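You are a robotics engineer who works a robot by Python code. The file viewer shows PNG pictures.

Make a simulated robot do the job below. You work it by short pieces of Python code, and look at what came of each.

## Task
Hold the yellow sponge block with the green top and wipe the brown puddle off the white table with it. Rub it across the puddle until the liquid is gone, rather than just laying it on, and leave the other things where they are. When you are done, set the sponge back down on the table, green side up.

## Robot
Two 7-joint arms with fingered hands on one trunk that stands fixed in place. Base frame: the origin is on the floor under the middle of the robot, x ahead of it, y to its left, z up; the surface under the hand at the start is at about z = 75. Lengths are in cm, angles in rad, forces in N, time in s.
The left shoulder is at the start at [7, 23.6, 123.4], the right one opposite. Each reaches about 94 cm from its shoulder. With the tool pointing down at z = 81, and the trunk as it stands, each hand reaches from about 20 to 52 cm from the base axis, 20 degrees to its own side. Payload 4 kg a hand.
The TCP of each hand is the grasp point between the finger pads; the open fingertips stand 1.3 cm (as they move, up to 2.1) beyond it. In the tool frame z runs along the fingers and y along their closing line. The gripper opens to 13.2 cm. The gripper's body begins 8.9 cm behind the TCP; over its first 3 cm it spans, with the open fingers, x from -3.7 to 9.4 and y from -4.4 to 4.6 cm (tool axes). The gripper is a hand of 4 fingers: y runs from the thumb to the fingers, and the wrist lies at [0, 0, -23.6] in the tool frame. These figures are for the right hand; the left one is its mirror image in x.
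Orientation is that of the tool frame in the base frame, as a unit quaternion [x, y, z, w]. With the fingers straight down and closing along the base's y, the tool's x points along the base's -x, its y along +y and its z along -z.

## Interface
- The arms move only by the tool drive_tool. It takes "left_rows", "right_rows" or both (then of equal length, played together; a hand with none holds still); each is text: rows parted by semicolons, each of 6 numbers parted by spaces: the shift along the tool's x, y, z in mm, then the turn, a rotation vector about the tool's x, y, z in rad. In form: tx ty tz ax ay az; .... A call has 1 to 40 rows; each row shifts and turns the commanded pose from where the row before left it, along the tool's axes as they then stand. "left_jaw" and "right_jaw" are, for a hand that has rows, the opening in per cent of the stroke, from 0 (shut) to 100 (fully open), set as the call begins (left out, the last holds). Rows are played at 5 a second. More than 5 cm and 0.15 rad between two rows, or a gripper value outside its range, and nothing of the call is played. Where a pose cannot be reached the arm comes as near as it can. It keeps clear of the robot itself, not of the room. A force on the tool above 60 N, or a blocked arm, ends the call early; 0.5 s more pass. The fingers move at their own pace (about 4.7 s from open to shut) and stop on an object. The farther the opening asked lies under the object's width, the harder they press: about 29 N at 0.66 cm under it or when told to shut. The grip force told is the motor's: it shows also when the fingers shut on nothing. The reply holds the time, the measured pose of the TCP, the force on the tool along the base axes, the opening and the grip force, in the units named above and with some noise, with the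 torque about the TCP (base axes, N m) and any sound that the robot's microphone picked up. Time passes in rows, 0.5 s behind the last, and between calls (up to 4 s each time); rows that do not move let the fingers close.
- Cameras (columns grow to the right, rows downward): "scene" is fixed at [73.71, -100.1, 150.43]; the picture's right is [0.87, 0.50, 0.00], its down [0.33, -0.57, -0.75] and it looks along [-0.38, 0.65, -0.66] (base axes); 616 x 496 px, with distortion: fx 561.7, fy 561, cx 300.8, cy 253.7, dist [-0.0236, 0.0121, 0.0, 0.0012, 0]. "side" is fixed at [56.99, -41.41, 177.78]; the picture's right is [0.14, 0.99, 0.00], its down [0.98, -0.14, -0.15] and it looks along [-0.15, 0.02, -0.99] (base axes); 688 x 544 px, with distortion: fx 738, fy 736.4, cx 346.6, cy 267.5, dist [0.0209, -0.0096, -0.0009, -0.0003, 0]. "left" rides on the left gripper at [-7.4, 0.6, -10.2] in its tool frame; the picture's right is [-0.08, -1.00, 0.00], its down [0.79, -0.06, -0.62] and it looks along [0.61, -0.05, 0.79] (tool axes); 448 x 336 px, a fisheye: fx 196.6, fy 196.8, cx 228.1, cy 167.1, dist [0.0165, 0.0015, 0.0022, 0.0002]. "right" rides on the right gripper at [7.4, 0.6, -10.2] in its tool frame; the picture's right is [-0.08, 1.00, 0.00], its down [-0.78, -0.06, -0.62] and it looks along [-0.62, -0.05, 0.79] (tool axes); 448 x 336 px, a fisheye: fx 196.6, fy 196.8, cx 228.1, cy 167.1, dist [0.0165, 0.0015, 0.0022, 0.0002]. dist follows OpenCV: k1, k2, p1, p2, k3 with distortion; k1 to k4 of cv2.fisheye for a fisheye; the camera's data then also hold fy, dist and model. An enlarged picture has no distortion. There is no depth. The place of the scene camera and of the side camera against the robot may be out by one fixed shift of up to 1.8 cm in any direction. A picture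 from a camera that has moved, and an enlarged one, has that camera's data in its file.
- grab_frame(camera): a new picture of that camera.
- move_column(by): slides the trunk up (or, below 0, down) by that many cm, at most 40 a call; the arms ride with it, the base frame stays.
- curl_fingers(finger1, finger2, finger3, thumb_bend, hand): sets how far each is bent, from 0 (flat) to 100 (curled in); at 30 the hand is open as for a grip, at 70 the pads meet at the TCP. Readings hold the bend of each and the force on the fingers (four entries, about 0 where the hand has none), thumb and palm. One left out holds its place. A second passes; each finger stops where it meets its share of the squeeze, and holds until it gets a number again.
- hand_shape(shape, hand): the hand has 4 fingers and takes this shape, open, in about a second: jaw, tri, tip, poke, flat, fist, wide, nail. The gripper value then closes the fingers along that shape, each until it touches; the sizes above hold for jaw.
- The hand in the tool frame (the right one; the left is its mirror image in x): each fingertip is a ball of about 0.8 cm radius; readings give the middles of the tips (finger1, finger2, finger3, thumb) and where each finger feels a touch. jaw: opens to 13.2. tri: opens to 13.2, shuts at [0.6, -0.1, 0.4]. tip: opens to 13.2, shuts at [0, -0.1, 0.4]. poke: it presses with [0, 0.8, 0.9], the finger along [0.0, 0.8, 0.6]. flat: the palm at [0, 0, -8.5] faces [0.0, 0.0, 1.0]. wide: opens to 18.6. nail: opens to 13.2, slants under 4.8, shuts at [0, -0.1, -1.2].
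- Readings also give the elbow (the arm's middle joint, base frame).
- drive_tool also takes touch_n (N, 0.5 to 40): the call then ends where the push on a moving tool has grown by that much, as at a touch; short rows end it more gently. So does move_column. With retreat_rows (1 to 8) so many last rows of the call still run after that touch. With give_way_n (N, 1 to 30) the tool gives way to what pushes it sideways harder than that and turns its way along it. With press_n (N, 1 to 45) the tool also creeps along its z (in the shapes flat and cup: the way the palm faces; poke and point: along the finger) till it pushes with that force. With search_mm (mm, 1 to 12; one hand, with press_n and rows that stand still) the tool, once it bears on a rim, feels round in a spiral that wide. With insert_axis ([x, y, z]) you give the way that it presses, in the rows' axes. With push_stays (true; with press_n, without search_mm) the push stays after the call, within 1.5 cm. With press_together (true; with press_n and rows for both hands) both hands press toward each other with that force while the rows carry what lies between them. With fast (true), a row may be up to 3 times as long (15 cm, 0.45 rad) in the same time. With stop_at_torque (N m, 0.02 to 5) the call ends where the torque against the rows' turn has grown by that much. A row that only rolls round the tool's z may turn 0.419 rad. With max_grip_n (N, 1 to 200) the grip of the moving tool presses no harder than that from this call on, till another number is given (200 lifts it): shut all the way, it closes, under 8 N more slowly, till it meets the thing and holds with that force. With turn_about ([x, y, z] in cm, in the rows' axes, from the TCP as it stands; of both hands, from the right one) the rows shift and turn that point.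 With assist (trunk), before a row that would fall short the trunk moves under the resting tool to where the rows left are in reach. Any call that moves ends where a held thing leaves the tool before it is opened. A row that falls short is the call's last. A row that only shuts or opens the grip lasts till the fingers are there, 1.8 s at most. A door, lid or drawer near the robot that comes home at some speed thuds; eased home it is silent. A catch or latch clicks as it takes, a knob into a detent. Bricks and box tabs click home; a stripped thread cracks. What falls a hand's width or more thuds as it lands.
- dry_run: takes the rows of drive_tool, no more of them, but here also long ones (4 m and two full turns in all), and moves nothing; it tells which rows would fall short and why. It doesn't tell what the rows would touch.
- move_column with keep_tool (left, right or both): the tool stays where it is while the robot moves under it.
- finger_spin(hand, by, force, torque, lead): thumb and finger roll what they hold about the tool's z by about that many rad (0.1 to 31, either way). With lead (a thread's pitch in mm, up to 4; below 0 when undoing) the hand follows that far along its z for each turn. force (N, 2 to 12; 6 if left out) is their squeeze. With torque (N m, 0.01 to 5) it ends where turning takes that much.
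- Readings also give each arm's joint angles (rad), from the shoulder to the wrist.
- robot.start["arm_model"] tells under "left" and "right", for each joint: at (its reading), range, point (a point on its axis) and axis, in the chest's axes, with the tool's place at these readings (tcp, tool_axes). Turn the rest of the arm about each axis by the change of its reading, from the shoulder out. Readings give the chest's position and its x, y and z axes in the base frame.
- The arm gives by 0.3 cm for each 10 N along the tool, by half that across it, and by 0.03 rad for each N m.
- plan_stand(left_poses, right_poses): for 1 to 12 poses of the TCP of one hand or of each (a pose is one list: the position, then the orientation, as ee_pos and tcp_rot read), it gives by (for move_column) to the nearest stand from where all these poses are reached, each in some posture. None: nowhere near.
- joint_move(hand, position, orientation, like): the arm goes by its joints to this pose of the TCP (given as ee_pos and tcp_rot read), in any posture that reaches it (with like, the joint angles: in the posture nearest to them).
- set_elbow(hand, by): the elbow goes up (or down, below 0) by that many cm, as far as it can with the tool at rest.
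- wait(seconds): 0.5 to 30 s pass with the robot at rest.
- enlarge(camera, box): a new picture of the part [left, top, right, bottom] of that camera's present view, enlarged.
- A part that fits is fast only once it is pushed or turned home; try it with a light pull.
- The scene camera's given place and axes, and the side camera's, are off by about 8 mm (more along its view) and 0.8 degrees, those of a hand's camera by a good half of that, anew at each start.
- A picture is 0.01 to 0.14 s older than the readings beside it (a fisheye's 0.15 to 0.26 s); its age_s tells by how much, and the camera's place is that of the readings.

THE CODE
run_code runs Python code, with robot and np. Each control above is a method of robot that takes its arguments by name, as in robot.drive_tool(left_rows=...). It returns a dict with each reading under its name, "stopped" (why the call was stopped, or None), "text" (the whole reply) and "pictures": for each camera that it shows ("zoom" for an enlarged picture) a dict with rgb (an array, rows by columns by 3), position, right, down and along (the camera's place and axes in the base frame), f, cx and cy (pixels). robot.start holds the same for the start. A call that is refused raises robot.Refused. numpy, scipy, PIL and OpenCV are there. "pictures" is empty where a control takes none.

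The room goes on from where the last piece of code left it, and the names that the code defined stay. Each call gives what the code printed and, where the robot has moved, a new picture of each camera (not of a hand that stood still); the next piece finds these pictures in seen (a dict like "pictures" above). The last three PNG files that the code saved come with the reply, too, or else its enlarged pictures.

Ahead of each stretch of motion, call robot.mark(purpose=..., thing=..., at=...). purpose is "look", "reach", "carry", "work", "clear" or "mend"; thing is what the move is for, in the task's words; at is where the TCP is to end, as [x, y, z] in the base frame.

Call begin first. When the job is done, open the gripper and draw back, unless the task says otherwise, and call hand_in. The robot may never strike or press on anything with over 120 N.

Request:
begin()

```text
The code runs in /workdir/runs/start0.
time_s: 0.0
left_ee_pos: [54.4, -9.65, 113.36]
left_tcp_rot: [0.0, 1.0, 0.001, -0.002]
left_force: [-0.1, -0.2, 0.1]
left_ft_torque: [-0.01, 0.0, -0.01]
left_gripper_width: 13.17
left_gripper_force: 0.1
left_shape: jaw
left_bend: [30.0, 30.0, 30.0, 30.0]
left_finger forces: [0.0, 0.0, 0.1, 0.1, 0.1, 0.0]
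left_fingertips: [[-2.3, 7.41, 0.52], [-0.03, 7.41, 0.49], [2.33, 7.39, 0.51], [0.01, -7.62, 0.45]]
left_joint angles: [2.393, -0.251, -2.234, 1.21, -0.995, 1.038, -1.644]
left_elbow: [31.15, 12.32, 146.42]
right_ee_pos: [20.28, -63.45, 97.73]
right_tcp_rot: [0.0, 1.0, 0.001, -0.001]
right_force: [0.3, -0.2, -0.1]
right_ft_torque: [-0.01, 0.04, -0.02]
right_gripper_width: 13.21
right_gripper_force: 0.0
right_shape: jaw
right_bend: [30.0, 30.0, 30.0, 30.0]
right_finger forces: [0.0, 0.0, 0.0, 0.1, 0.1, 0.0]
right_fingertips: [[2.37, 7.39, 0.47], [-0.01, 7.45, 0.51], [-2.34, 7.41, 0.55], [0.09, -7.54, 0.44]]
right_joint angles: [2.215, 0.393, 1.646, 2.012, 1.004, 0.386, 0.646]
right_elbow: [31.89, -39.54, 141.67]
trunk travel left (down, up): [-71.3, 22.7]
chest position: [0.36, -0.25, 123.31]
chest axes: [[1.0, 0.0002, -0.003], [-0.0002, 1.0, 0.0023], [0.003, -0.0023, 1.0]]
at 0 s; pictures: scene, right, left, side
```

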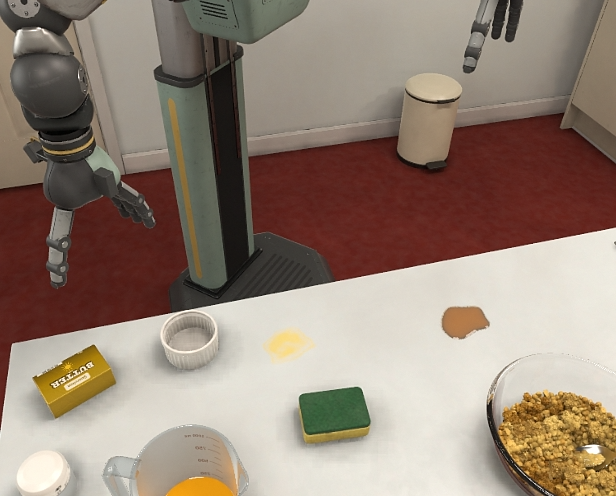

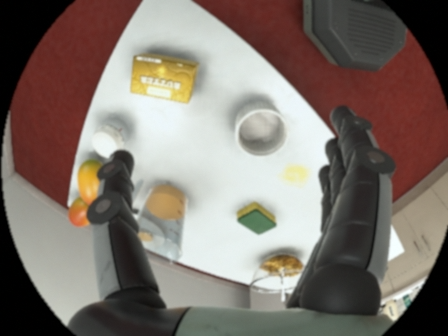

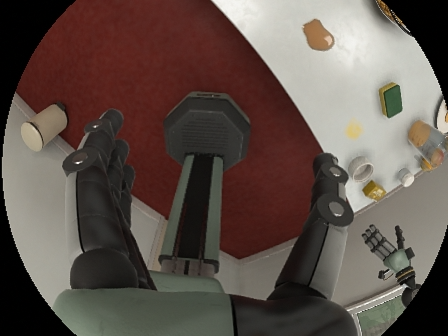

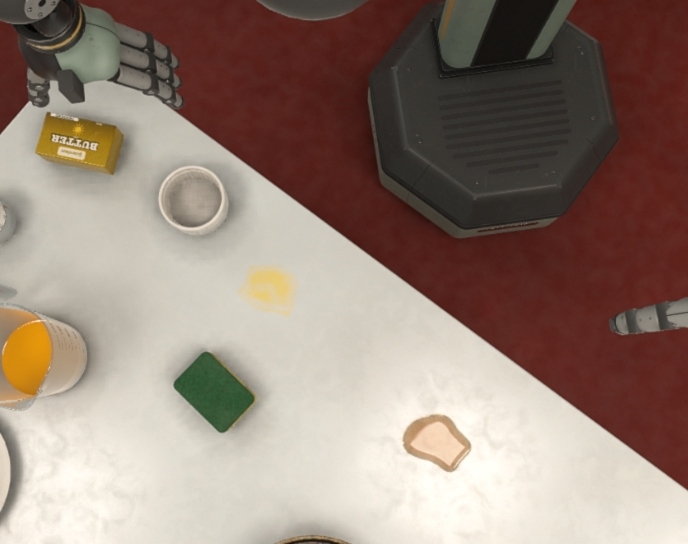

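```python
print(robot.start.keys())
for k,v in robot.start['pictures'].items():
    print(k,{a:b for a,b in v.items() if a!='rgb'})
print(robot.start['arm_model'])
z1=robot.enlarge(camera='side',box=[150,330,280,450])
z2=robot.enlarge(camera='scene',box=[275,365,395,465])
z3=robot.enlarge(camera='side',box=[380,390,500,495])
print(z1['text'])
print({a:b for a,b in z1['pictures']['zoom'].items() if a!='rgb'})
```

```text
dict_keys(['stopped', 'text', 'time_s', 'left_ee_pos', 'left_tcp_rot', 'left_force', 'left_ft_torque', 'left_gripper_width', 'left_gripper_force', 'left_shape', 'left_bend', 'left_finger forces', 'left_fingertips', 'left_joint angles', 'left_elbow', 'right_ee_pos', 'right_tcp_rot', 'right_force', 'right_ft_torque', 'right_gripper_width', 'right_gripper_force', 'right_shape', 'right_bend', 'right_finger forces', 'right_fingertips', 'right_joint angles', 'right_elbow', 'trunk travel left (down, up)', 'chest position', 'chest axes', 'pictures', 'arm_model'])
scene {'position': array([  73.71, -100.1 ,  150.43]), 'right': array([0.8657, 0.5006, 0.    ]), 'down': array([ 0.3312, -0.5728, -0.7498]), 'along': array([-0.3754,  0.6491, -0.6617]), 'f': 561.7, 'cx': 300.8, 'cy': 253.7, 'fy': 561.0, 'dist': array([-0.0236,  0.0121,  0.    ,  0.0012,  0.    ]), 'model': 'radial', 'age_s': 0.033}
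right {'position': array([ 13.  , -62.87, 108.08]), 'right': array([0.0775, 0.997 , 0.0014]), 'down': array([ 0.7854, -0.0619,  0.6159]), 'along': array([ 0.6141, -0.0466, -0.7878]), 'f': 196.6, 'cx': 228.1, 'cy': 167.1, 'fy': 196.8, 'dist': array([0.0165, 0.0015, 0.0022, 0.0002]), 'model': 'fisheye', 'age_s': 0.211}
left {'position': array([ 61.86,  -8.96, 123.68]), 'right': array([ 0.077 , -0.9971, -0.0017]), 'down': array([-0.7836, -0.0615,  0.6182]), 'along': array([-0.6164, -0.0463, -0.7861]), 'f': 196.6, 'cx': 228.1, 'cy': 167.1, 'fy': 196.8, 'dist': array([0.0165, 0.0015, 0.0022, 0.0002]), 'model': 'fisheye', 'age_s': 0.189}
side {'position': array([ 56.99, -41.41, 177.78]), 'right': array([0.1408, 0.99  , 0.    ]), 'down': array([ 0.9786, -0.1391, -0.1518]), 'along': array([-0.1503,  0.0214, -0.9884]), 'f': 738.0, 'cx': 346.6, 'cy': 267.5, 'fy': 736.4, 'dist': array([ 0.0209, -0.0096, -0.0009, -0.0003,  0.    ]), 'model': 'radial', 'age_s': 0.018}
{'left': {'at': [2.3932, -0.25045, -2.23315, 1.20969, -0.99484, 1.03847, -1.6441], 'range': [[-1.15192, 2.96706], [-0.40143, 2.56563], [-2.56563, 2.56563], [0.03491, 2.51327], [-1.46608, 1.46608], [-2.00713, 2.00713], [-3.00197, 3.00197]], 'point': [[6.63, 16.51, 0.01], [6.63, 23.83, -0.01], [13.48, 21.27, 7.42], [30.46, 12.88, 22.99], [46.91, -9.49, 18.1], [53.67, -9.01, 14.15], [53.7, -9.03, 8.65]], 'axis': [[0.0, -1.0, 0.0023], [-0.7348, 0.0016, 0.6783], [-0.6571, 0.2463, -0.7124], [0.6828, 0.5948, -0.4242], [-0.5019, -0.04, -0.864], [-0.0733, 0.9973, -0.0035], [-0.0049, 0.0032, 1.0]], 'slides': [False, False, False, False, False, False, False], 'tcp': [53.78, -9.08, -9.49], 'tool_axes': [[-1.0, 0.0, -0.0049], [0.0, 1.0, -0.0032], [0.0049, -0.0032, -1.0]]}, 'right': {'at': [2.21412, 0.39218, 1.64672, 2.01289, 1.00322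, 0.38502, 0.6463], 'range': [[-1.15192, 2.96706], [-0.40143, 2.56563], [-2.56563, 2.56563], [0.03491, 2.51327], [-1.46608, 1.46608], [-2.00713, 2.00713], [-3.00197, 3.00197]], 'point': [[6.63, -15.94, 0.08], [6.63, -23.27, 0.1], [14.32, -27.24, 5.91], [31.44, -39.39, 18.56], [17.8, -60.5, 5.78], [19.61, -62.88, -1.47], [19.64, -62.89, -6.97]], 'axis': [[0.0, -1.0, 0.0023], [0.6023, -0.0018, -0.7983], [0.7377, -0.3809, 0.5575], [0.6237, 0.0683, -0.7787], [0.5562, -0.7387, 0.3807], [0.7984, 0.6021, 0.0019], [0.0049, -0.0034, -1.0]], 'slides': [False, False, False, False, False, False, False], 'tcp': [19.73, -62.95, -25.11], 'tool_axes': [[-1.0, 0.0001, -0.0049], [0.0001, 1.0, -0.0034], [0.0049, -0.0034, -1.0]]}}
4.51 times; it has an f, cx and cy of its own
{'position': array([ 56.99, -41.41, 177.78]), 'right': array([0.1408, 0.99  , 0.    ]), 'down': array([ 0.9786, -0.1391, -0.1518]), 'along': array([-0.1503,  0.0214, -0.9884]), 'f': 3326.7, 'cx': 936.3, 'cy': -282.3, 'age_s': 0.018}
at 0 s; pictures: 002_zoom.png, 003_zoom.png, 004_zoom.png
```

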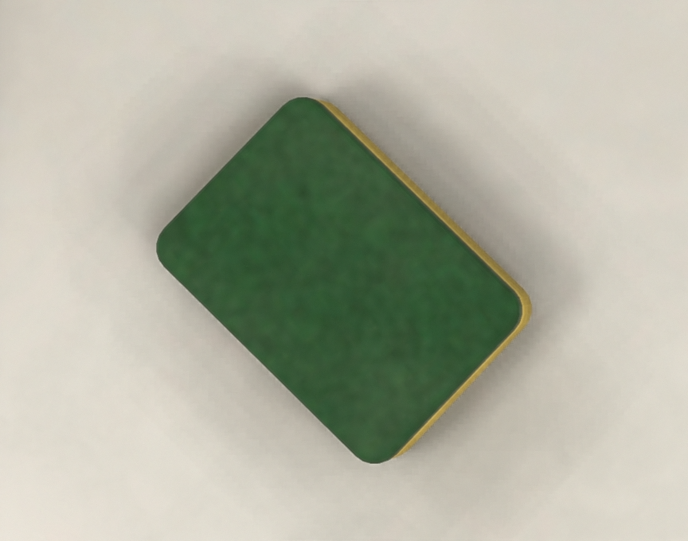

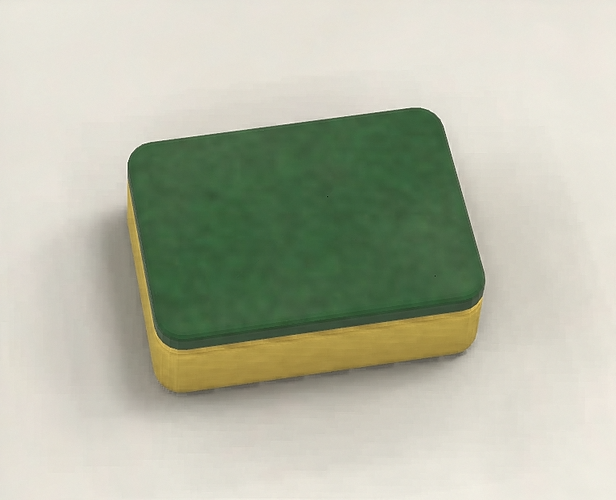

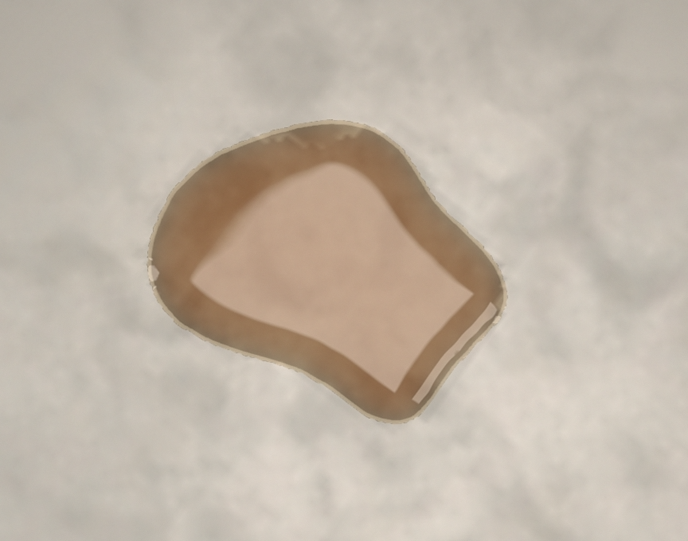

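```python
import cv2
from scipy.spatial.transform import Rotation as R
from PIL import Image
np.set_printoptions(precision=2,suppress=True,linewidth=150)
P0=robot.start['pictures']
def ray(c,u,v):
    f=c['f'];fy=c.get('fy',f)
    K=np.array([[f,0,c['cx']],[0,fy,c['cy']],[0,0,1.]])
    p=np.array([[[u,v]]],float)
    if c.get('model')=='fisheye': x,y=cv2.fisheye.undistortPoints(p,K,np.array(c['dist'],float))[0,0]
    elif c.get('model')=='radial': x,y=cv2.undistortPoints(p,K,np.array(c['dist'],float))[0,0]
    else: x,y=(u-c['cx'])/f,(v-c['cy'])/fy
    d=x*np.array(c['right'])+y*np.array(c['down'])+np.array(c['along'])
    return np.array(c['position'],float),d/np.linalg.norm(d)
def onz(c,u,v,z):
    o,d=ray(c,u,v);return o+d*(z-o[2])/d[2]
def tri(*rs):
    A=0;b=0
    for o,d in rs:
        M=np.eye(3)-np.outer(d,d);A=A+M;b=b+M@o
    p=np.linalg.solve(A,b)
    return p,[round(float(np.linalg.norm(np.cross(p-o,d))),2) for o,d in rs]
def proj(c,p):
    f=c['f'];fy=c.get('fy',f)
    K=np.array([[f,0,c['cx']],[0,fy,c['cy']],[0,0,1.]])
    q=(np.atleast_2d(p)-c['position'])@np.array([c['right'],c['down'],c['along']]).T
    if c.get('model')=='fisheye': return cv2.fisheye.projectPoints(q[None],np.zeros(3),np.zeros(3),K,np.array(c['dist'],float))[0].reshape(-1,2)
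    return cv2.projectPoints(q,np.zeros(3),np.zeros(3),K,np.array(c.get('dist',np.zeros(5)),float))[0].reshape(-1,2)
def greenmask(rgb):
    r,g,b=[rgb[...,i].astype(int) for i in range(3)]
    m=((g>r+12)&(g>b+8)&(g<150)).astype(np.uint8)
    n,l,st,ce=cv2.connectedComponentsWithStats(m)
    i=1+np.argmax(st[1:,4]);return (l==i).astype(np.uint8),ce[i]
Z1=z1['pictures']['zoom'];Z2=z2['pictures']['zoom'];Z3=z3['pictures']['zoom']
m1,c1=greenmask(Z1['rgb']);m2,c2=greenmask(Z2['rgb'])
print(c1,c2,tri(ray(Z1,*c1),ray(Z2,*c2)))
print('w hands',tri(ray(Z1,*c1),ray(Z2,*c2),ray(P0['right'],257.5,221),ray(P0['left'],393,100)))
for c,m in((Z1,m1),(Z2,m2)):
  for z in (77,78,79):
    ct=max(cv2.findContours(m,cv2.RETR_EXTERNAL,cv2.CHAIN_APPROX_NONE)[0],key=len)[::4,0]
    pts=np.array([onz(c,u,v,z)[:2] for u,v in ct],np.float32)
    print(z,cv2.minAreaRect(pts))
print('puddle',tri(ray(P0['side'],436,442),ray(P0['scene'],464.5,321.5)),tri(ray(P0['side'],436,442),ray(P0['scene'],464.5,321.5),ray(P0['left'],318,36)))
print('stain',tri(ray(P0['side'],268,287),ray(P0['scene'],288,344)),tri(ray(P0['side'],268,287),ray(P0['scene'],288,344),ray(P0['left'],353,130),ray(P0['right'],294,174)))
pud=np.array([onz(Z3,u,v,75) for u,v in [(148,265),(165,200),(220,152),(330,119),(385,133),(437,200),(500,265),(506,305),(420,412),(385,422),(300,372),(185,330)]])
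print(pud)
for n,uv in dict(edge1=(180,113),edge2=(688,490),bowl=(315,536),jug=(87,355),ram=(194,200)).items(): print(n,onz(P0['side'],*uv,75))
for uv in [(487,405),(545,353),(616,372),(530,496)]: print('bowl rim',onz(P0['scene'],*uv,84))
z4=robot.enlarge(camera='scene',box=[415,280,515,360])
z5=robot.enlarge(camera='right',box=[200,150,340,310])
z6=robot.enlarge(camera='left',box=[290,0,448,140])
```

```text
[338.26 279.48] [302.58 227.52] (array([ 55.64, -58.72,  80.99]), [0.38, 0.38])
w hands (array([ 55.11, -58.29,  78.34]), [1.15, 0.99, 0.61, 0.28])
77 ((55.92552185058594, -59.31523132324219), (9.677947998046875, 6.614051342010498), 38.56071853637695)
78 ((55.93608856201172, -59.13756561279297), (9.581917762756348, 6.548420429229736), 38.56071853637695)
79 ((55.9466438293457, -58.95989990234375), (9.48588752746582, 6.482791423797607), 38.560726165771484)
77 ((54.16355514526367, -56.31513595581055), (9.946603775024414, 7.146366119384766), 38.861778259277344)
78 ((54.42974853515625, -56.911407470703125), (9.811147689819336, 7.04904317855835), 38.86191177368164)
79 ((54.69594192504883, -57.50769805908203), (9.675691604614258, 6.951718330383301), 38.86172103881836)
puddle (array([ 66.17, -31.04,  78.96]), [0.33, 0.33]) (array([ 65.83, -29.97,  77.16]), [1.16, 0.42, 0.91])
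stain (array([ 42.82, -50.25,  79.02]), [0.31, 0.31]) (array([ 41.86, -49.6 ,  75.87]), [1.15, 1.27, 0.58, 0.76])
[[ 66.14 -35.12  75.  ]
 [ 64.54 -34.41  75.  ]
 [ 63.51 -32.78  75.  ]
 [ 63.08 -29.76  75.  ]
 [ 63.64 -28.37  75.  ]
 [ 65.55 -27.29  75.  ]
 [ 67.44 -25.92  75.  ]
 [ 68.48 -25.93  75.  ]
 [ 70.86 -28.62  75.  ]
 [ 70.98 -29.57  75.  ]
 [ 69.41 -31.58  75.  ]
 [ 67.92 -34.41  75.  ]]
edge1 [ 15.44 -59.93  75.  ]
edge2 [77.78  1.87 75.  ]
bowl [ 76.68 -48.45  75.  ]
jug [ 48.45 -76.38  75.  ]
ram [ 28.63 -59.37  75.  ]
bowl rim [ 73.86 -49.35  84.  ]
bowl rim [ 78.8  -36.12  84.  ]
bowl rim [ 88.52 -34.54  84.  ]
bowl rim [ 82.02 -59.37  84.  ]
at 0 s; pictures: 005_zoom.png, 006_zoom.png, 007_zoom.png
```

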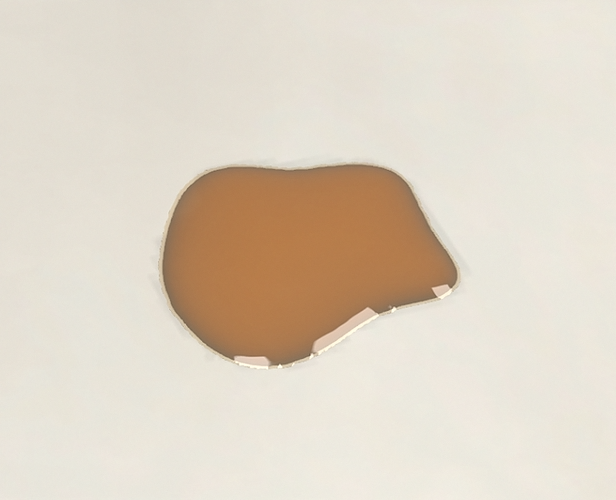

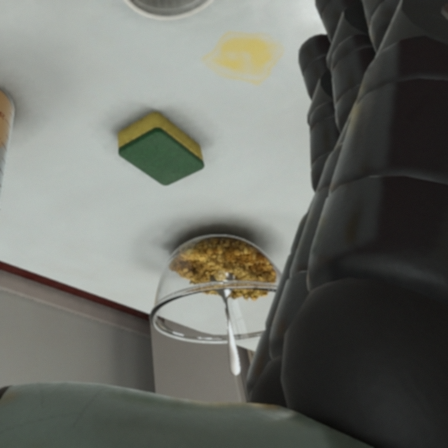

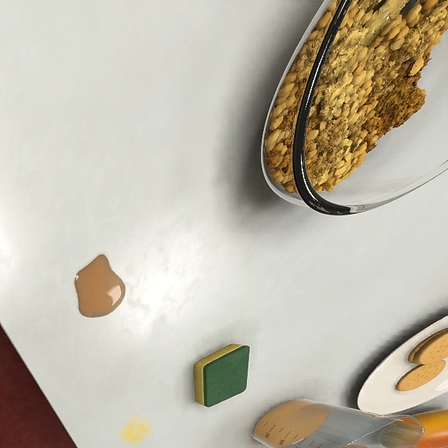

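```python
def tips(r,h):
    return np.array(r[h+'_ee_pos'])+R.from_quat(r[h+'_tcp_rot']).apply(np.array(r[h+'_fingertips']))
TR=tips(robot.start,'right');TL=tips(robot.start,'left')
print(TR,TL)
def zoom(cam,box): return robot.enlarge(camera=cam,box=box)['pictures']['zoom']
A=zoom('side',[10,10,200,130]);B=zoom('side',[588,270,688,360]);C=zoom('scene',[20,170,180,300]);D=zoom('scene',[440,0,540,85])
ims=[]
for c,T in((A,TR),(B,TL),(C,TR),(D,TL)):
    im=c['rgb'].copy()
    uv=proj(c,T);print(uv, im.shape, c['f'])
    for u,v in uv: cv2.circle(im,(int(u),int(v)),3,(0,255,255),-1)
    ims.append(im)
def hcat(l):
    h=max(i.shape[0] for i in l);return np.hstack([np.pad(i,((0,h-i.shape[0]),(0,0),(0,0))) for i in l])
Image.fromarray(hcat(ims[:2])).save('a.png');Image.fromarray(hcat(ims[2:])).save('b.png')
```

```text
[[ 17.91 -56.06  97.28]
 [ 20.29 -56.    97.23]
 [ 22.62 -56.04  97.19]
 [ 20.19 -70.99  97.28]] [[ 56.7   -2.24 112.85]
 [ 54.43  -2.24 112.88]
 [ 52.07  -2.26 112.87]
 [ 54.39 -17.27 112.89]]
[[587.93 230.54]
 [598.11 301.55]
 [605.04 372.  ]
 [122.66 361.81]] (541, 688, 3) 2689.2
[[1238.87  265.78]
 [1204.94  113.27]
 [1166.7   -43.07]
 [ 202.37  253.8 ]] (541, 688, 3) 4437.7
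[[413.7  224.61]
 [460.44 243.72]
 [505.4  264.22]
 [160.97 479.1 ]] (500, 616, 3) 2137.3
[[383.91 331.1 ]
 [306.73 314.43]
 [227.31 299.34]
 [144.77 507.78]] (500, 616, 3) 3259.8
at 0 s; pictures: a.png, b.png
```

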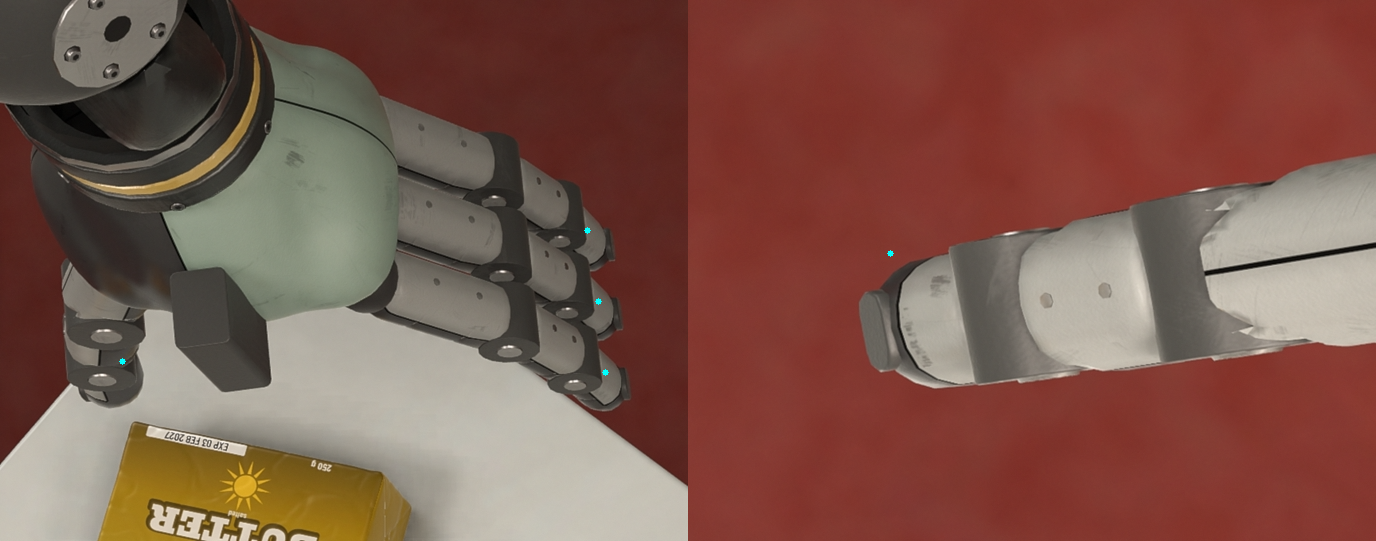

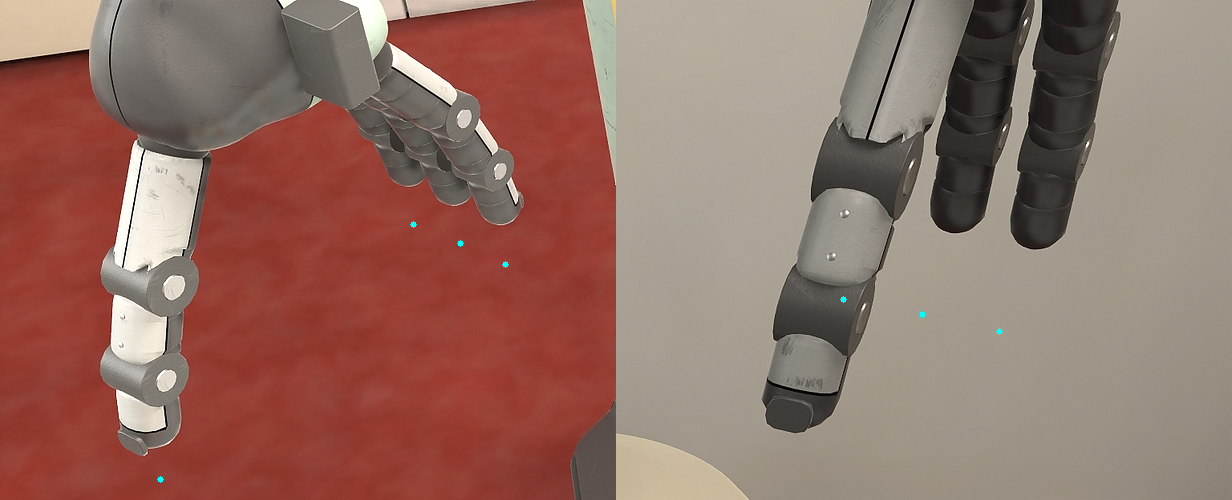

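```python
from scipy.optimize import least_squares
Z4=z4['pictures']['zoom'];Z5=z5['pictures']['zoom'];Z6=z6['pictures']['zoom']
known=[('side',A,(585,243),TR[0]),('side',A,(593,314),TR[1]),('side',A,(600,385),TR[2]),('side',A,(113,380),TR[3]),('side',B,(237,322),TL[3]),
('scene',C,(405,165),TR[0]),('scene',C,(452,183),TR[1]),('scene',C,(497,202),TR[2]),('scene',C,(152,421),TR[3]),('scene',D,(424,221),TL[0]),('scene',D,(343,205),TL[1]),('scene',D,(186,392),TL[3])]
free={'sponge':[('side',Z1,c1),('scene',Z2,(302,220)),('right',Z5,(161,155)),('left',Z6,(226,376))],
'puddle':[('side',Z3,(325,263)),('scene',Z4,(296,256)),('left',Z6,(100,288))],
'stain':[('side',P0['side'],(268,287)),('scene',P0['scene'],(288,344)),('right',Z5,(245,54)),('left',Z6,(135,431))],
'ram':[('side',P0['side'],(191.5,199.5)),('scene',P0['scene'],(189,332)),('right',P0['right'],(261,132))]}
cams=['side','scene','right','left']
def corr(c,x):
    Rm=R.from_rotvec(x[3:6]);d=dict(c)
    d['position']=np.array(c['position'])+x[:3]
    for k in('right','down','along'): d[k]=Rm.apply(np.array(c[k]))
    return d
def res(x):
    r=[];cx={n:x[6*i:6*i+6].copy() for i,n in enumerate(cams)}
    sh=x[24:27]
    for n in cams:
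        s=1 if n in('side','scene') else .55
        r+=list(cx[n][:3]/(.6*s))+list(cx[n][3:]/(.009*s))
    r+=list(sh/.9)
    cx['side'][:3]+=sh;cx['scene'][:3]+=sh
    def e(n,c,uv,p,s):
        o,d=ray(corr(c,cx[n]),*uv);q=p-o;return list((q/np.linalg.norm(q)-d)/s)
    for n,c,uv,p in known: r+=e(n,c,uv,p,.002)
    for i,(k,l) in enumerate(free.items()):
        for n,c,uv in l: r+=e(n,c,uv,x[27+3*i:30+3*i],.002 if n in('side','scene') else .004)
    r.append((x[32]-.1-x[35])/.1)
    return np.array(r)
x0=np.r_[np.zeros(27),55,-58,78,66,-30,75,42,-50,75,29,-59,79]
s=least_squares(res,x0);X=s.x
print(s.cost,X[:24].reshape(4,6)*[1,1,1,57,57,57],X[24:27],X[27:].reshape(-1,3),sep='\n')
CX={n:X[6*i:6*i+6].copy() for i,n in enumerate(cams)}
CX['side'][:3]+=X[24:27];CX['scene'][:3]+=X[24:27]
zt=X[35];zs=X[29]
c=corr(Z1,CX['side'])
ct=max(cv2.findContours(m1,cv2.RETR_EXTERNAL,cv2.CHAIN_APPROX_NONE)[0],key=len)[::4,0]
print(cv2.minAreaRect(np.array([onz(c,u,v,zs)[:2] for u,v in ct],np.float32)))
c=corr(Z2,CX['scene']);p=onz(c,320,313,zs)
for h in (2.5,3,3.5): print(h,proj(c,p-[0,0,h]))
pud=np.array([onz(corr(Z3,CX['side']),u,v,zt) for u,v in [(148,265),(165,200),(220,152),(330,119),(385,133),(437,200),(500,265),(506,305),(420,412),(385,422),(300,372),(185,330)]]);print(pud)
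for n,uv in dict(edge1=(180,113),edge2=(688,490),jug=(87,355)).items(): print(n,onz(corr(P0['side'],CX['side']),*uv,zt))
for z in(83,86,89):
  print('bowl rim',z,[onz(corr(P0['scene'],CX['scene']),*uv,z)[:2] for uv in [(487,405),(505,367),(545,353),(616,372),(530,496)]],onz(corr(P0['side'],CX['side']),315,536,z))
def down(yaw): return R.from_euler('z',yaw,degrees=True)*R.from_quat([0,1,0,0])
for yaw in (38.6,-141.4,-51.4,128.6):
    q=list(down(yaw).as_quat())
    print(yaw,robot.plan_stand(right_poses=[[55,-58,77]+q,[55,-58,88]+q,[66,-30,77]+q,[72,-24,77]+q,[66,-30,85]+q])['text'])
```

```text
9.380357540419658
[[-0.24 -0.09  0.13  0.05  0.14  0.19]
 [-0.01  0.16 -0.71 -0.62 -0.44  0.02]
 [ 0.16 -0.17 -0.09 -0.13  0.   -0.1 ]
 [ 0.02 -0.12 -0.07 -0.04 -0.03  0.08]]
[-0.56  0.15 -1.3 ]
[[ 54.98 -58.8   77.91]
 [ 65.54 -30.55  75.22]
 [ 41.83 -50.03  75.15]
 [ 28.82 -58.73  79.03]]
((54.962955474853516, -58.80392837524414), (9.479009628295898, 6.475411415100098), 38.75969696044922)
2.5 [[315.92 359.41]]
3 [[315.15 368.48]]
3.5 [[314.39 377.47]]
[[ 64.95 -35.02  75.15]
 [ 63.37 -34.33  75.15]
 [ 62.35 -32.72  75.15]
 [ 61.91 -29.74  75.15]
 [ 62.46 -28.37  75.15]
 [ 64.35 -27.3   75.15]
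 [ 66.21 -25.94  75.15]
 [ 67.23 -25.95  75.15]
 [ 69.59 -28.6   75.15]
 [ 69.71 -29.53  75.15]
 [ 68.17 -31.52  75.15]
 [ 66.71 -34.31  75.15]]
edge1 [ 14.95 -59.7   75.15]
edge2 [76.32  1.53 75.15]
jug [ 47.63 -75.81  75.15]
bowl rim 83 [array([ 73.77, -50.93]), array([ 74.19, -43.5 ]), array([ 78.59, -38.1 ]), array([ 88.08, -36.51]), array([ 81.76, -60.61])] [ 73.9  -47.62  83.  ]
bowl rim 86 [array([ 73.74, -53.17]), array([ 74.14, -46.09]), array([ 78.34, -40.93]), array([ 87.39, -39.41]), array([ 81.37, -62.41])] [ 73.33 -47.42  86.  ]
bowl rim 89 [array([ 73.71, -55.41]), array([ 74.09, -48.67]), array([ 78.09, -43.76]), array([ 86.71, -42.31]), array([ 80.97, -64.2 ])] [ 72.77 -47.22  89.  ]
38.6 by: -20.0
-141.4 by: -20.0
-51.4 by: -20.0
128.6 by: -20.0
at 0 s; pictures: scene, side
```

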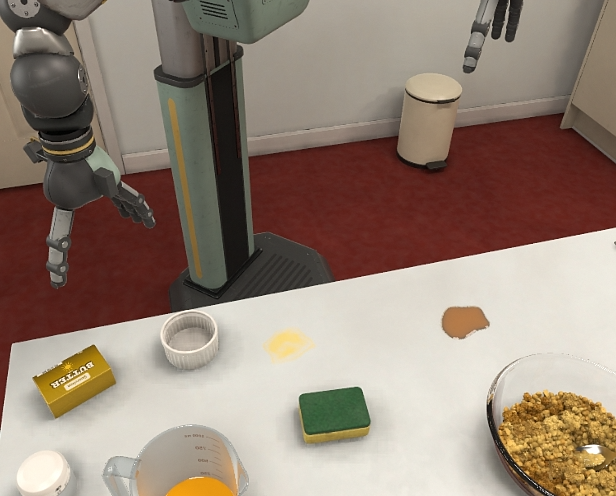

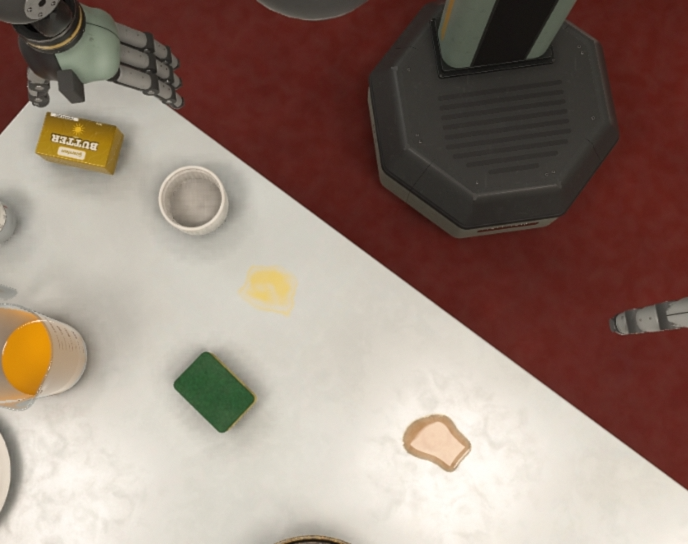

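```python
last=robot.start
def pose(r=None):
    r=r or last
    return np.array(r['right_ee_pos'],float),R.from_quat(r['right_tcp_rot'])
def rows_of(poses,start=None):
    p,Q=start or pose();out=[]
    for p2,Q2 in poses:
        t=Q.inv().apply(np.array(p2)-p)*10;a=(Q.inv()*Q2).as_rotvec()
        out.append(' '.join('%.2f'%v for v in t)+' '+' '.join('%.5f'%v for v in a));p,Q=np.array(p2,float),Q2
    return ';'.join(out)
def line(p2,Q2,n,start=None,ease=True):
    p,Q=start or pose();a=(Q.inv()*Q2).as_rotvec();o=[]
    for i in range(1,n+1):
        s=i/n
        if ease: s=.5*s+.5*(3*s*s-2*s**3)
        o.append((p+(np.array(p2)-p)*s,Q*R.from_rotvec(a*s)))
    return o
def show(r):
    global last;last=r
    print('stopped',r['stopped']);print('\n'.join(l for l in r['text'].split('\n') if not l.startswith('left_') or l.startswith('left_ee') or l.startswith('left_force')))
QG=down(38.7)
print(robot.dry_run(right_rows=rows_of(line([55,-58.8,99],QG,10)+[([55,-58.8,88],QG),([55,-58.8,78],QG),([55,-58.8,83],QG),([65,-38,83],down(0)),([65,-38,78],down(0)),([66,-30,78],down(0)),([66,-24,78],down(0))]))['text'])
for yaw in (0,-10,-20):
    q=list(down(yaw).as_quat())
    print(yaw,robot.plan_stand(right_poses=[[55,-58.8,77.5]+list(QG.as_quat()),[64,-38,77.5]+q,[67,-24,77.5]+q])['text'])
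    u=np.array([np.cos(np.radians(yaw)),np.sin(np.radians(yaw))]);v=np.array([-u[1],u[0]])
    d=pud[:,:2]-[65.5,-30.5];print((d@u).min(),(d@u).max(),(d@v).min(),(d@v).max())
```

```text
every row is in reach
right fingertips at the last pose, as now bent (base frame): [[63.7, -16.5, 77.7], [66.0, -16.5, 77.7], [68.3, -16.5, 77.7], [66.0, -31.4, 77.8]]
0 by: -20.0
-3.5902053589918594 4.214289766031072 -4.51981526760818 4.562541444125092
-10 by: -20.0
-3.6675144517272056 3.982396600809824 -4.547223915083872 4.783111149223074
-20 by: -20.0
-3.6333879736986803 3.6295003300628847 -4.436467464906069 4.869333810537878
at 0 s; pictures: scene, side
```

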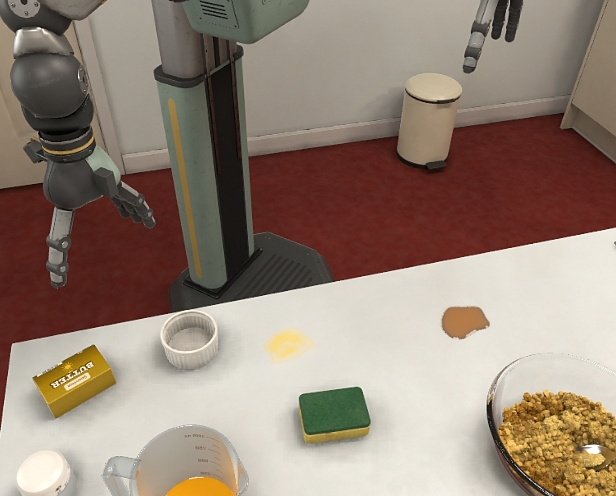

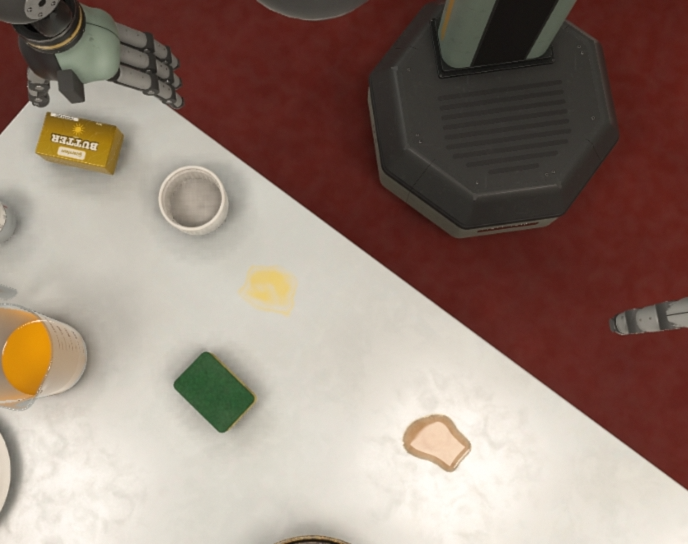

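```python
base=line([55,-58.8,99],QG,10)+[([55,-58.8,88],QG),([55,-58.8,78],QG),([55,-58.8,83],QG),([65,-38,83],down(0)),([65,-38,77],down(0))]
print(robot.dry_run(right_rows=rows_of(base+[([66,-21,77],down(0)),([68,-23,77],down(0)),([68,-39,77],down(0)),([70,-39,77],down(0)),([70,-23,77],down(0)),([72,-30,77],down(0)),([74,-30,77],down(0))]))['text'])
cs=corr(P0['scene'],CX['scene']);cr=corr(P0['right'],CX['right']);cd=corr(P0['side'],CX['side'])
print('jug rim',tri(ray(cs,190,470),ray(cr,157,240)))
```

```text
right hand would fall short: row 16, 17, 19, 21, 22 (row 16: the arm would meet the other arm; short by 3.1 cm and 0.0 rad; another posture of the arm reaches the last pose; with assist the robot looks for a place from which the rows are in reach)
right fingertips at the last pose, as now bent (base frame): [[71.7, -22.5, 76.7], [74.0, -22.5, 76.7], [76.3, -22.5, 76.7], [74.0, -37.4, 76.8]]
jug rim (array([ 46.99, -80.16,  87.96]), [0.43, 0.43])
at 0 s; pictures: scene, side
```

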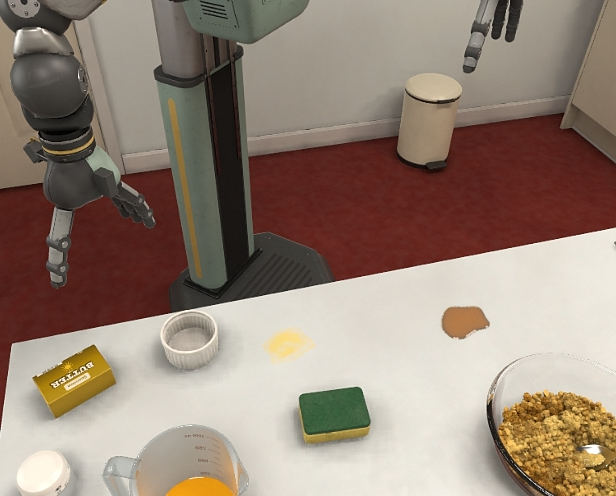

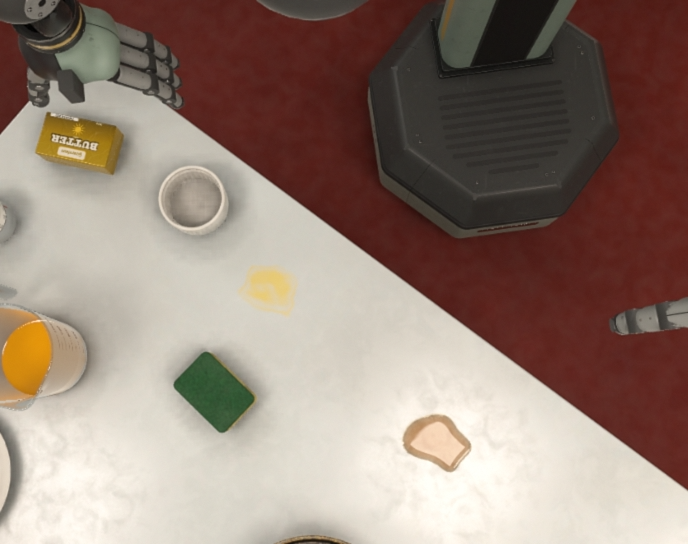

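```python
LS=(np.array(last['left_ee_pos'],float),R.from_quat(last['left_tcp_rot']))
rr=rows_of(line([55,-58.8,100],QG,11));lr=rows_of(line([51,5,113.4],LS[1],11,start=LS),start=LS)
t=robot.dry_run(right_rows=rr,left_rows=lr)['text'];print(t)
if t.startswith('every row'):
    robot.mark(purpose='reach',thing='yellow sponge block with the green top',at=[55,-58.8,86])
    show(robot.drive_tool(right_rows=rr,left_rows=lr,right_jaw=72))
    if last['stopped'] is None:
        show(robot.move_column(by=-14))
```

```text
every row is in reach
left fingertips at the last pose, as now bent (base frame): [[53.2, 12.6, 113.0], [50.9, 12.6, 113.0], [48.6, 12.6, 113.0], [50.9, -2.4, 113.1]]
right fingertips at the last pose, as now bent (base frame): [[48.5, -54.3, 99.7], [50.3, -52.9, 99.7], [52.1, -51.4, 99.7], [59.6, -64.5, 99.9]]
stopped None
time_s: 3.5
left_ee_pos: [50.91, 5.02, 113.49]
left_force: [-0.5, 0.3, 0.3]
right_ee_pos: [55.03, -58.55, 100.22]
right_tcp_rot: [-0.33, 0.944, -0.001, 0.0]
right_force: [-0.1, -0.3, -0.2]
right_ft_torque: [0.02, 0.0, 0.0]
right_gripper_width: 9.35
right_gripper_force: 0.1
right_shape: jaw
right_bend: [41.0, 41.0, 41.0, 42.0]
right_finger forces: [0.0, 0.1, 0.0, 0.1, 0.1, 0.0]
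right_fingertips: [[2.38, 5.42, 0.69], [0.02, 5.53, 0.64], [-2.28, 5.53, 0.52], [0.02, -5.7, 0.4]]
right_joint angles: [2.091, 0.262, 2.147, 1.199, 1.059, 0.714, 0.963]
right_elbow: [36.4, -34.91, 138.26]
left joints allow a turn about the tool's z of: [1.571, -4.712]
right joints allow a turn about the tool's z of: [2.443, -4.189]
trunk travel left (down, up): [-71.3, 22.7]
chest position: [0.52, -0.1, 123.42]
chest axes: [[1.0, 0.0, -0.0036], [0.0, 1.0, 0.0013], [0.0036, -0.0013, 1.0]]
stopped None
time_s: 5.8
left_ee_pos: [50.9, 5.24, 99.7]
left_force: [-0.9, -0.7, 0.1]
right_ee_pos: [54.96, -58.49, 86.23]
right_tcp_rot: [-0.33, 0.944, -0.001, 0.0]
right_force: [-0.7, -1.0, 0.1]
right_ft_torque: [-0.02, -0.01, -0.02]
right_gripper_width: 9.35
right_gripper_force: 0.1
right_shape: jaw
right_bend: [41.0, 41.0, 41.0, 42.0]
right_finger forces: [0.0, 0.1, 0.0, 0.0, 0.0, 0.0]
right_fingertips: [[2.38, 5.42, 0.69], [0.02, 5.53, 0.64], [-2.28, 5.53, 0.52], [0.02, -5.7, 0.4]]
right_joint angles: [2.094, 0.262, 2.15, 1.204, 1.051, 0.717, 0.958]
right_elbow: [36.21, -35.24, 124.39]
trunk travel left (down, up): [-57.3, 36.7]
chest position: [0.36, -0.13, 109.43]
chest axes: [[1.0, 0.0, -0.0034], [0.0, 1.0, 0.0013], [0.0034, -0.0013, 1.0]]
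at 6 s; pictures: scene, right, left, side
```

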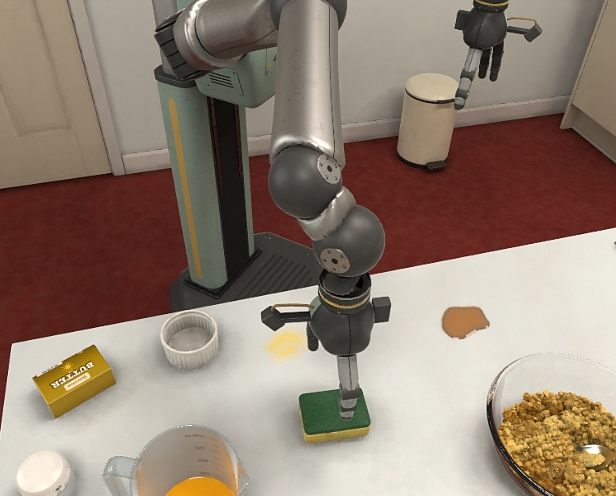

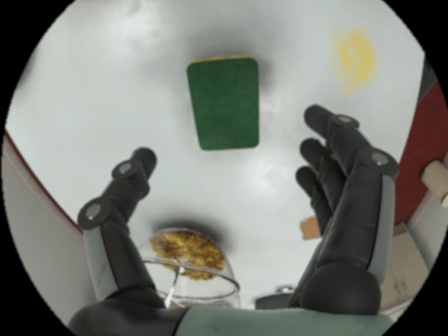

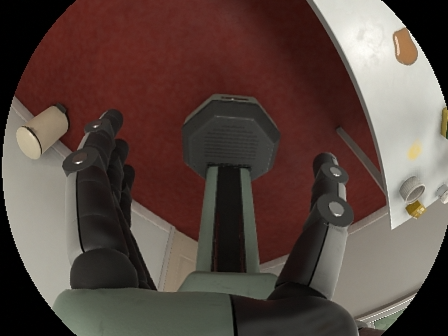

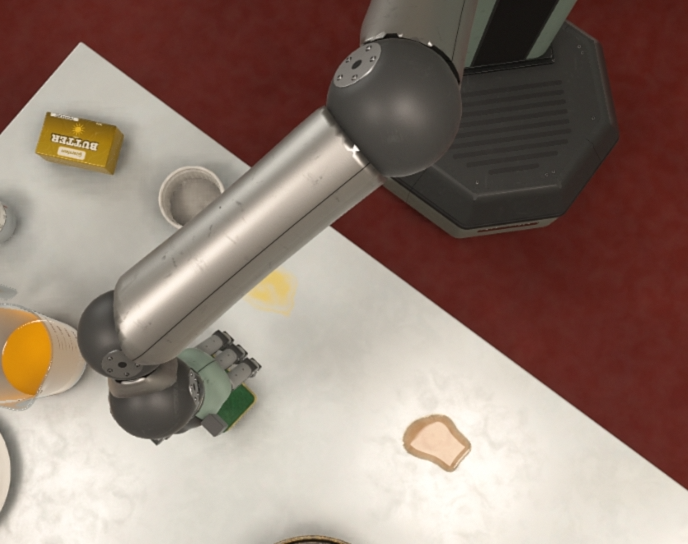

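```python
H=zoom('right',[160,40,290,165])
m,cc=greenmask(H['rgb'])
ct=max(cv2.findContours(m,cv2.RETR_EXTERNAL,cv2.CHAIN_APPROX_NONE)[0],key=len)[::3,0]
for z in (77.5,78,78.5):
    print(z,cv2.minAreaRect(np.array([onz(H,u,v,z)[:2] for u,v in ct],np.float32)))
print(H['position'])
```

```text
77.5 ((54.89631652832031, -58.82196807861328), (10.048314094543457, 6.8220133781433105), 38.74966049194336)
78 ((54.73326873779297, -58.924503326416016), (9.782625198364258, 6.641637802124023), 38.749656677246094)
78.5 ((54.57023239135742, -59.02703857421875), (9.516939163208008, 6.461256504058838), 38.74968338012695)
[ 48.73 -62.7   96.41]
at 6 s; pictures: 028_zoom.png
```

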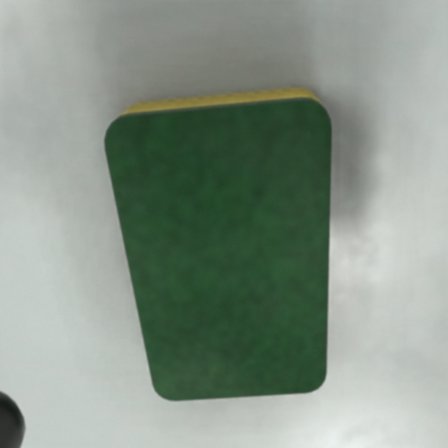

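```python
G=np.array([54.8,-58.9,77.4])
Zr='0 0 0 0 0 0'
robot.mark(purpose='reach',thing='yellow sponge block with the green top',at=list(G))
show(robot.drive_tool(right_rows=rows_of(line(G,QG,6))))
if last['stopped'] is None and abs(last['right_force'][2])<3:
    show(robot.drive_tool(right_rows=Zr,right_jaw=35,max_grip_n=18))
```

```text
stopped None
time_s: 7.3
left_ee_pos: [51.04, 5.15, 99.56]
left_force: [-0.2, 0.3, 0.7]
right_ee_pos: [54.88, -58.89, 77.27]
right_tcp_rot: [-0.33, 0.944, 0.0, 0.0]
right_force: [0.6, -0.1, -0.4]
right_ft_torque: [0.0, -0.01, 0.0]
right_gripper_width: 9.35
right_gripper_force: 0.1
right_shape: jaw
right_bend: [41.0, 41.0, 41.0, 42.0]
right_finger forces: [0.0, 0.0, 0.1, 0.0, 0.0, 0.0]
right_fingertips: [[2.38, 5.42, 0.69], [0.02, 5.53, 0.64], [-2.28, 5.53, 0.52], [0.02, -5.7, 0.4]]
right_joint angles: [1.929, 0.293, 2.208, 1.18, 0.979, 0.581, 0.927]
right_elbow: [38.0, -36.0, 119.07]
right joints allow a turn about the tool's z of: [2.443, -4.189]
trunk travel left (down, up): [-57.3, 36.7]
chest position: [0.41, -0.16, 109.43]
chest axes: [[1.0, 0.0, -0.0039], [0.0, 1.0, 0.0015], [0.0039, -0.0015, 1.0]]
stopped None
time_s: 9.2
left_ee_pos: [51.04, 5.15, 99.55]
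left_force: [0.8, 0.5, -0.8]
right_ee_pos: [54.9, -58.85, 77.27]
right_tcp_rot: [-0.33, 0.944, -0.001, 0.0]
right_force: [-0.6, -0.1, -0.4]
right_mean force: [0.07, 0.01, -0.07]
right_ft_torque: [-0.03, 0.03, -0.02]
right_gripper_width: 4.04
right_gripper_force: 5.6
right_shape: jaw
right_bend: [60.0, 60.0, 61.0, 57.0]
right_finger forces: [0.0, 0.0, 0.0, 0.1, 0.0, 0.0]
right_fingertips: [[2.3, 2.51, 0.41], [-0.01, 2.49, 0.4], [-2.31, 2.49, 0.38], [0.09, -2.92, 0.19]]
right_joint angles: [1.929, 0.291, 2.208, 1.18, 0.979, 0.581, 0.927]
right_elbow: [38.0, -36.0, 119.07]
right joints allow a turn about the tool's z of: [2.443, -4.189]
trunk travel left (down, up): [-57.3, 36.7]
chest position: [0.41, -0.15, 109.43]
chest axes: [[1.0, 0.0, -0.0038], [0.0, 1.0, 0.0014], [0.0038, -0.0014, 1.0]]
at 9 s; pictures: scene, right, side
```

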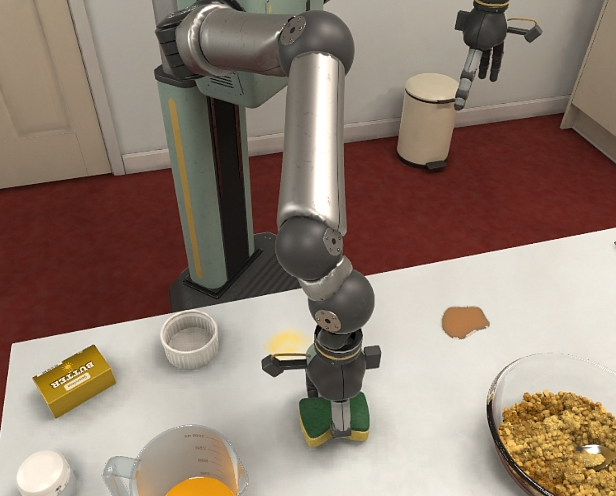

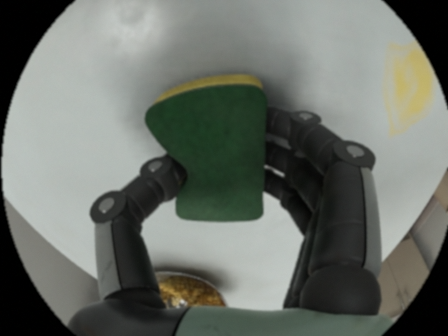

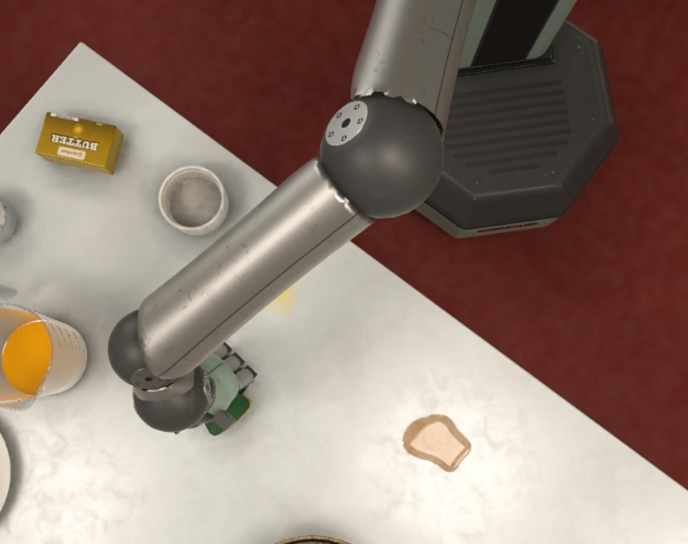

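```python
a=zoom('scene',[280,375,390,465]);b=zoom('right',[120,55,330,240])
QW=down(-5)
print(robot.dry_run(right_rows=rows_of([([55,-58.8,81],QG),([65,-40,81],QW),([65,-40,76.5],QW),([66.5,-21,76.5],QW),([69,-21,76.5],QW),([68,-39,76.5],QW),([62,-39,76.5],QW),([63,-21,76.5],QW)]))['text'])
```

```text
right hand would fall short: row 8 (row 8: the arm would meet the robot's body; short by 3.1 cm and 0.0 rad; another posture of the arm reaches the last pose; with assist the robot looks for a place from which the rows are in reach)
right fingertips at the last pose, as now bent (base frame): [[60.7, -18.4, 76.3], [63.0, -18.6, 76.3], [65.2, -18.9, 76.3], [62.5, -24.0, 76.5]]
at 9 s; pictures: scene, side, 032_zoom.png, 033_zoom.png
```

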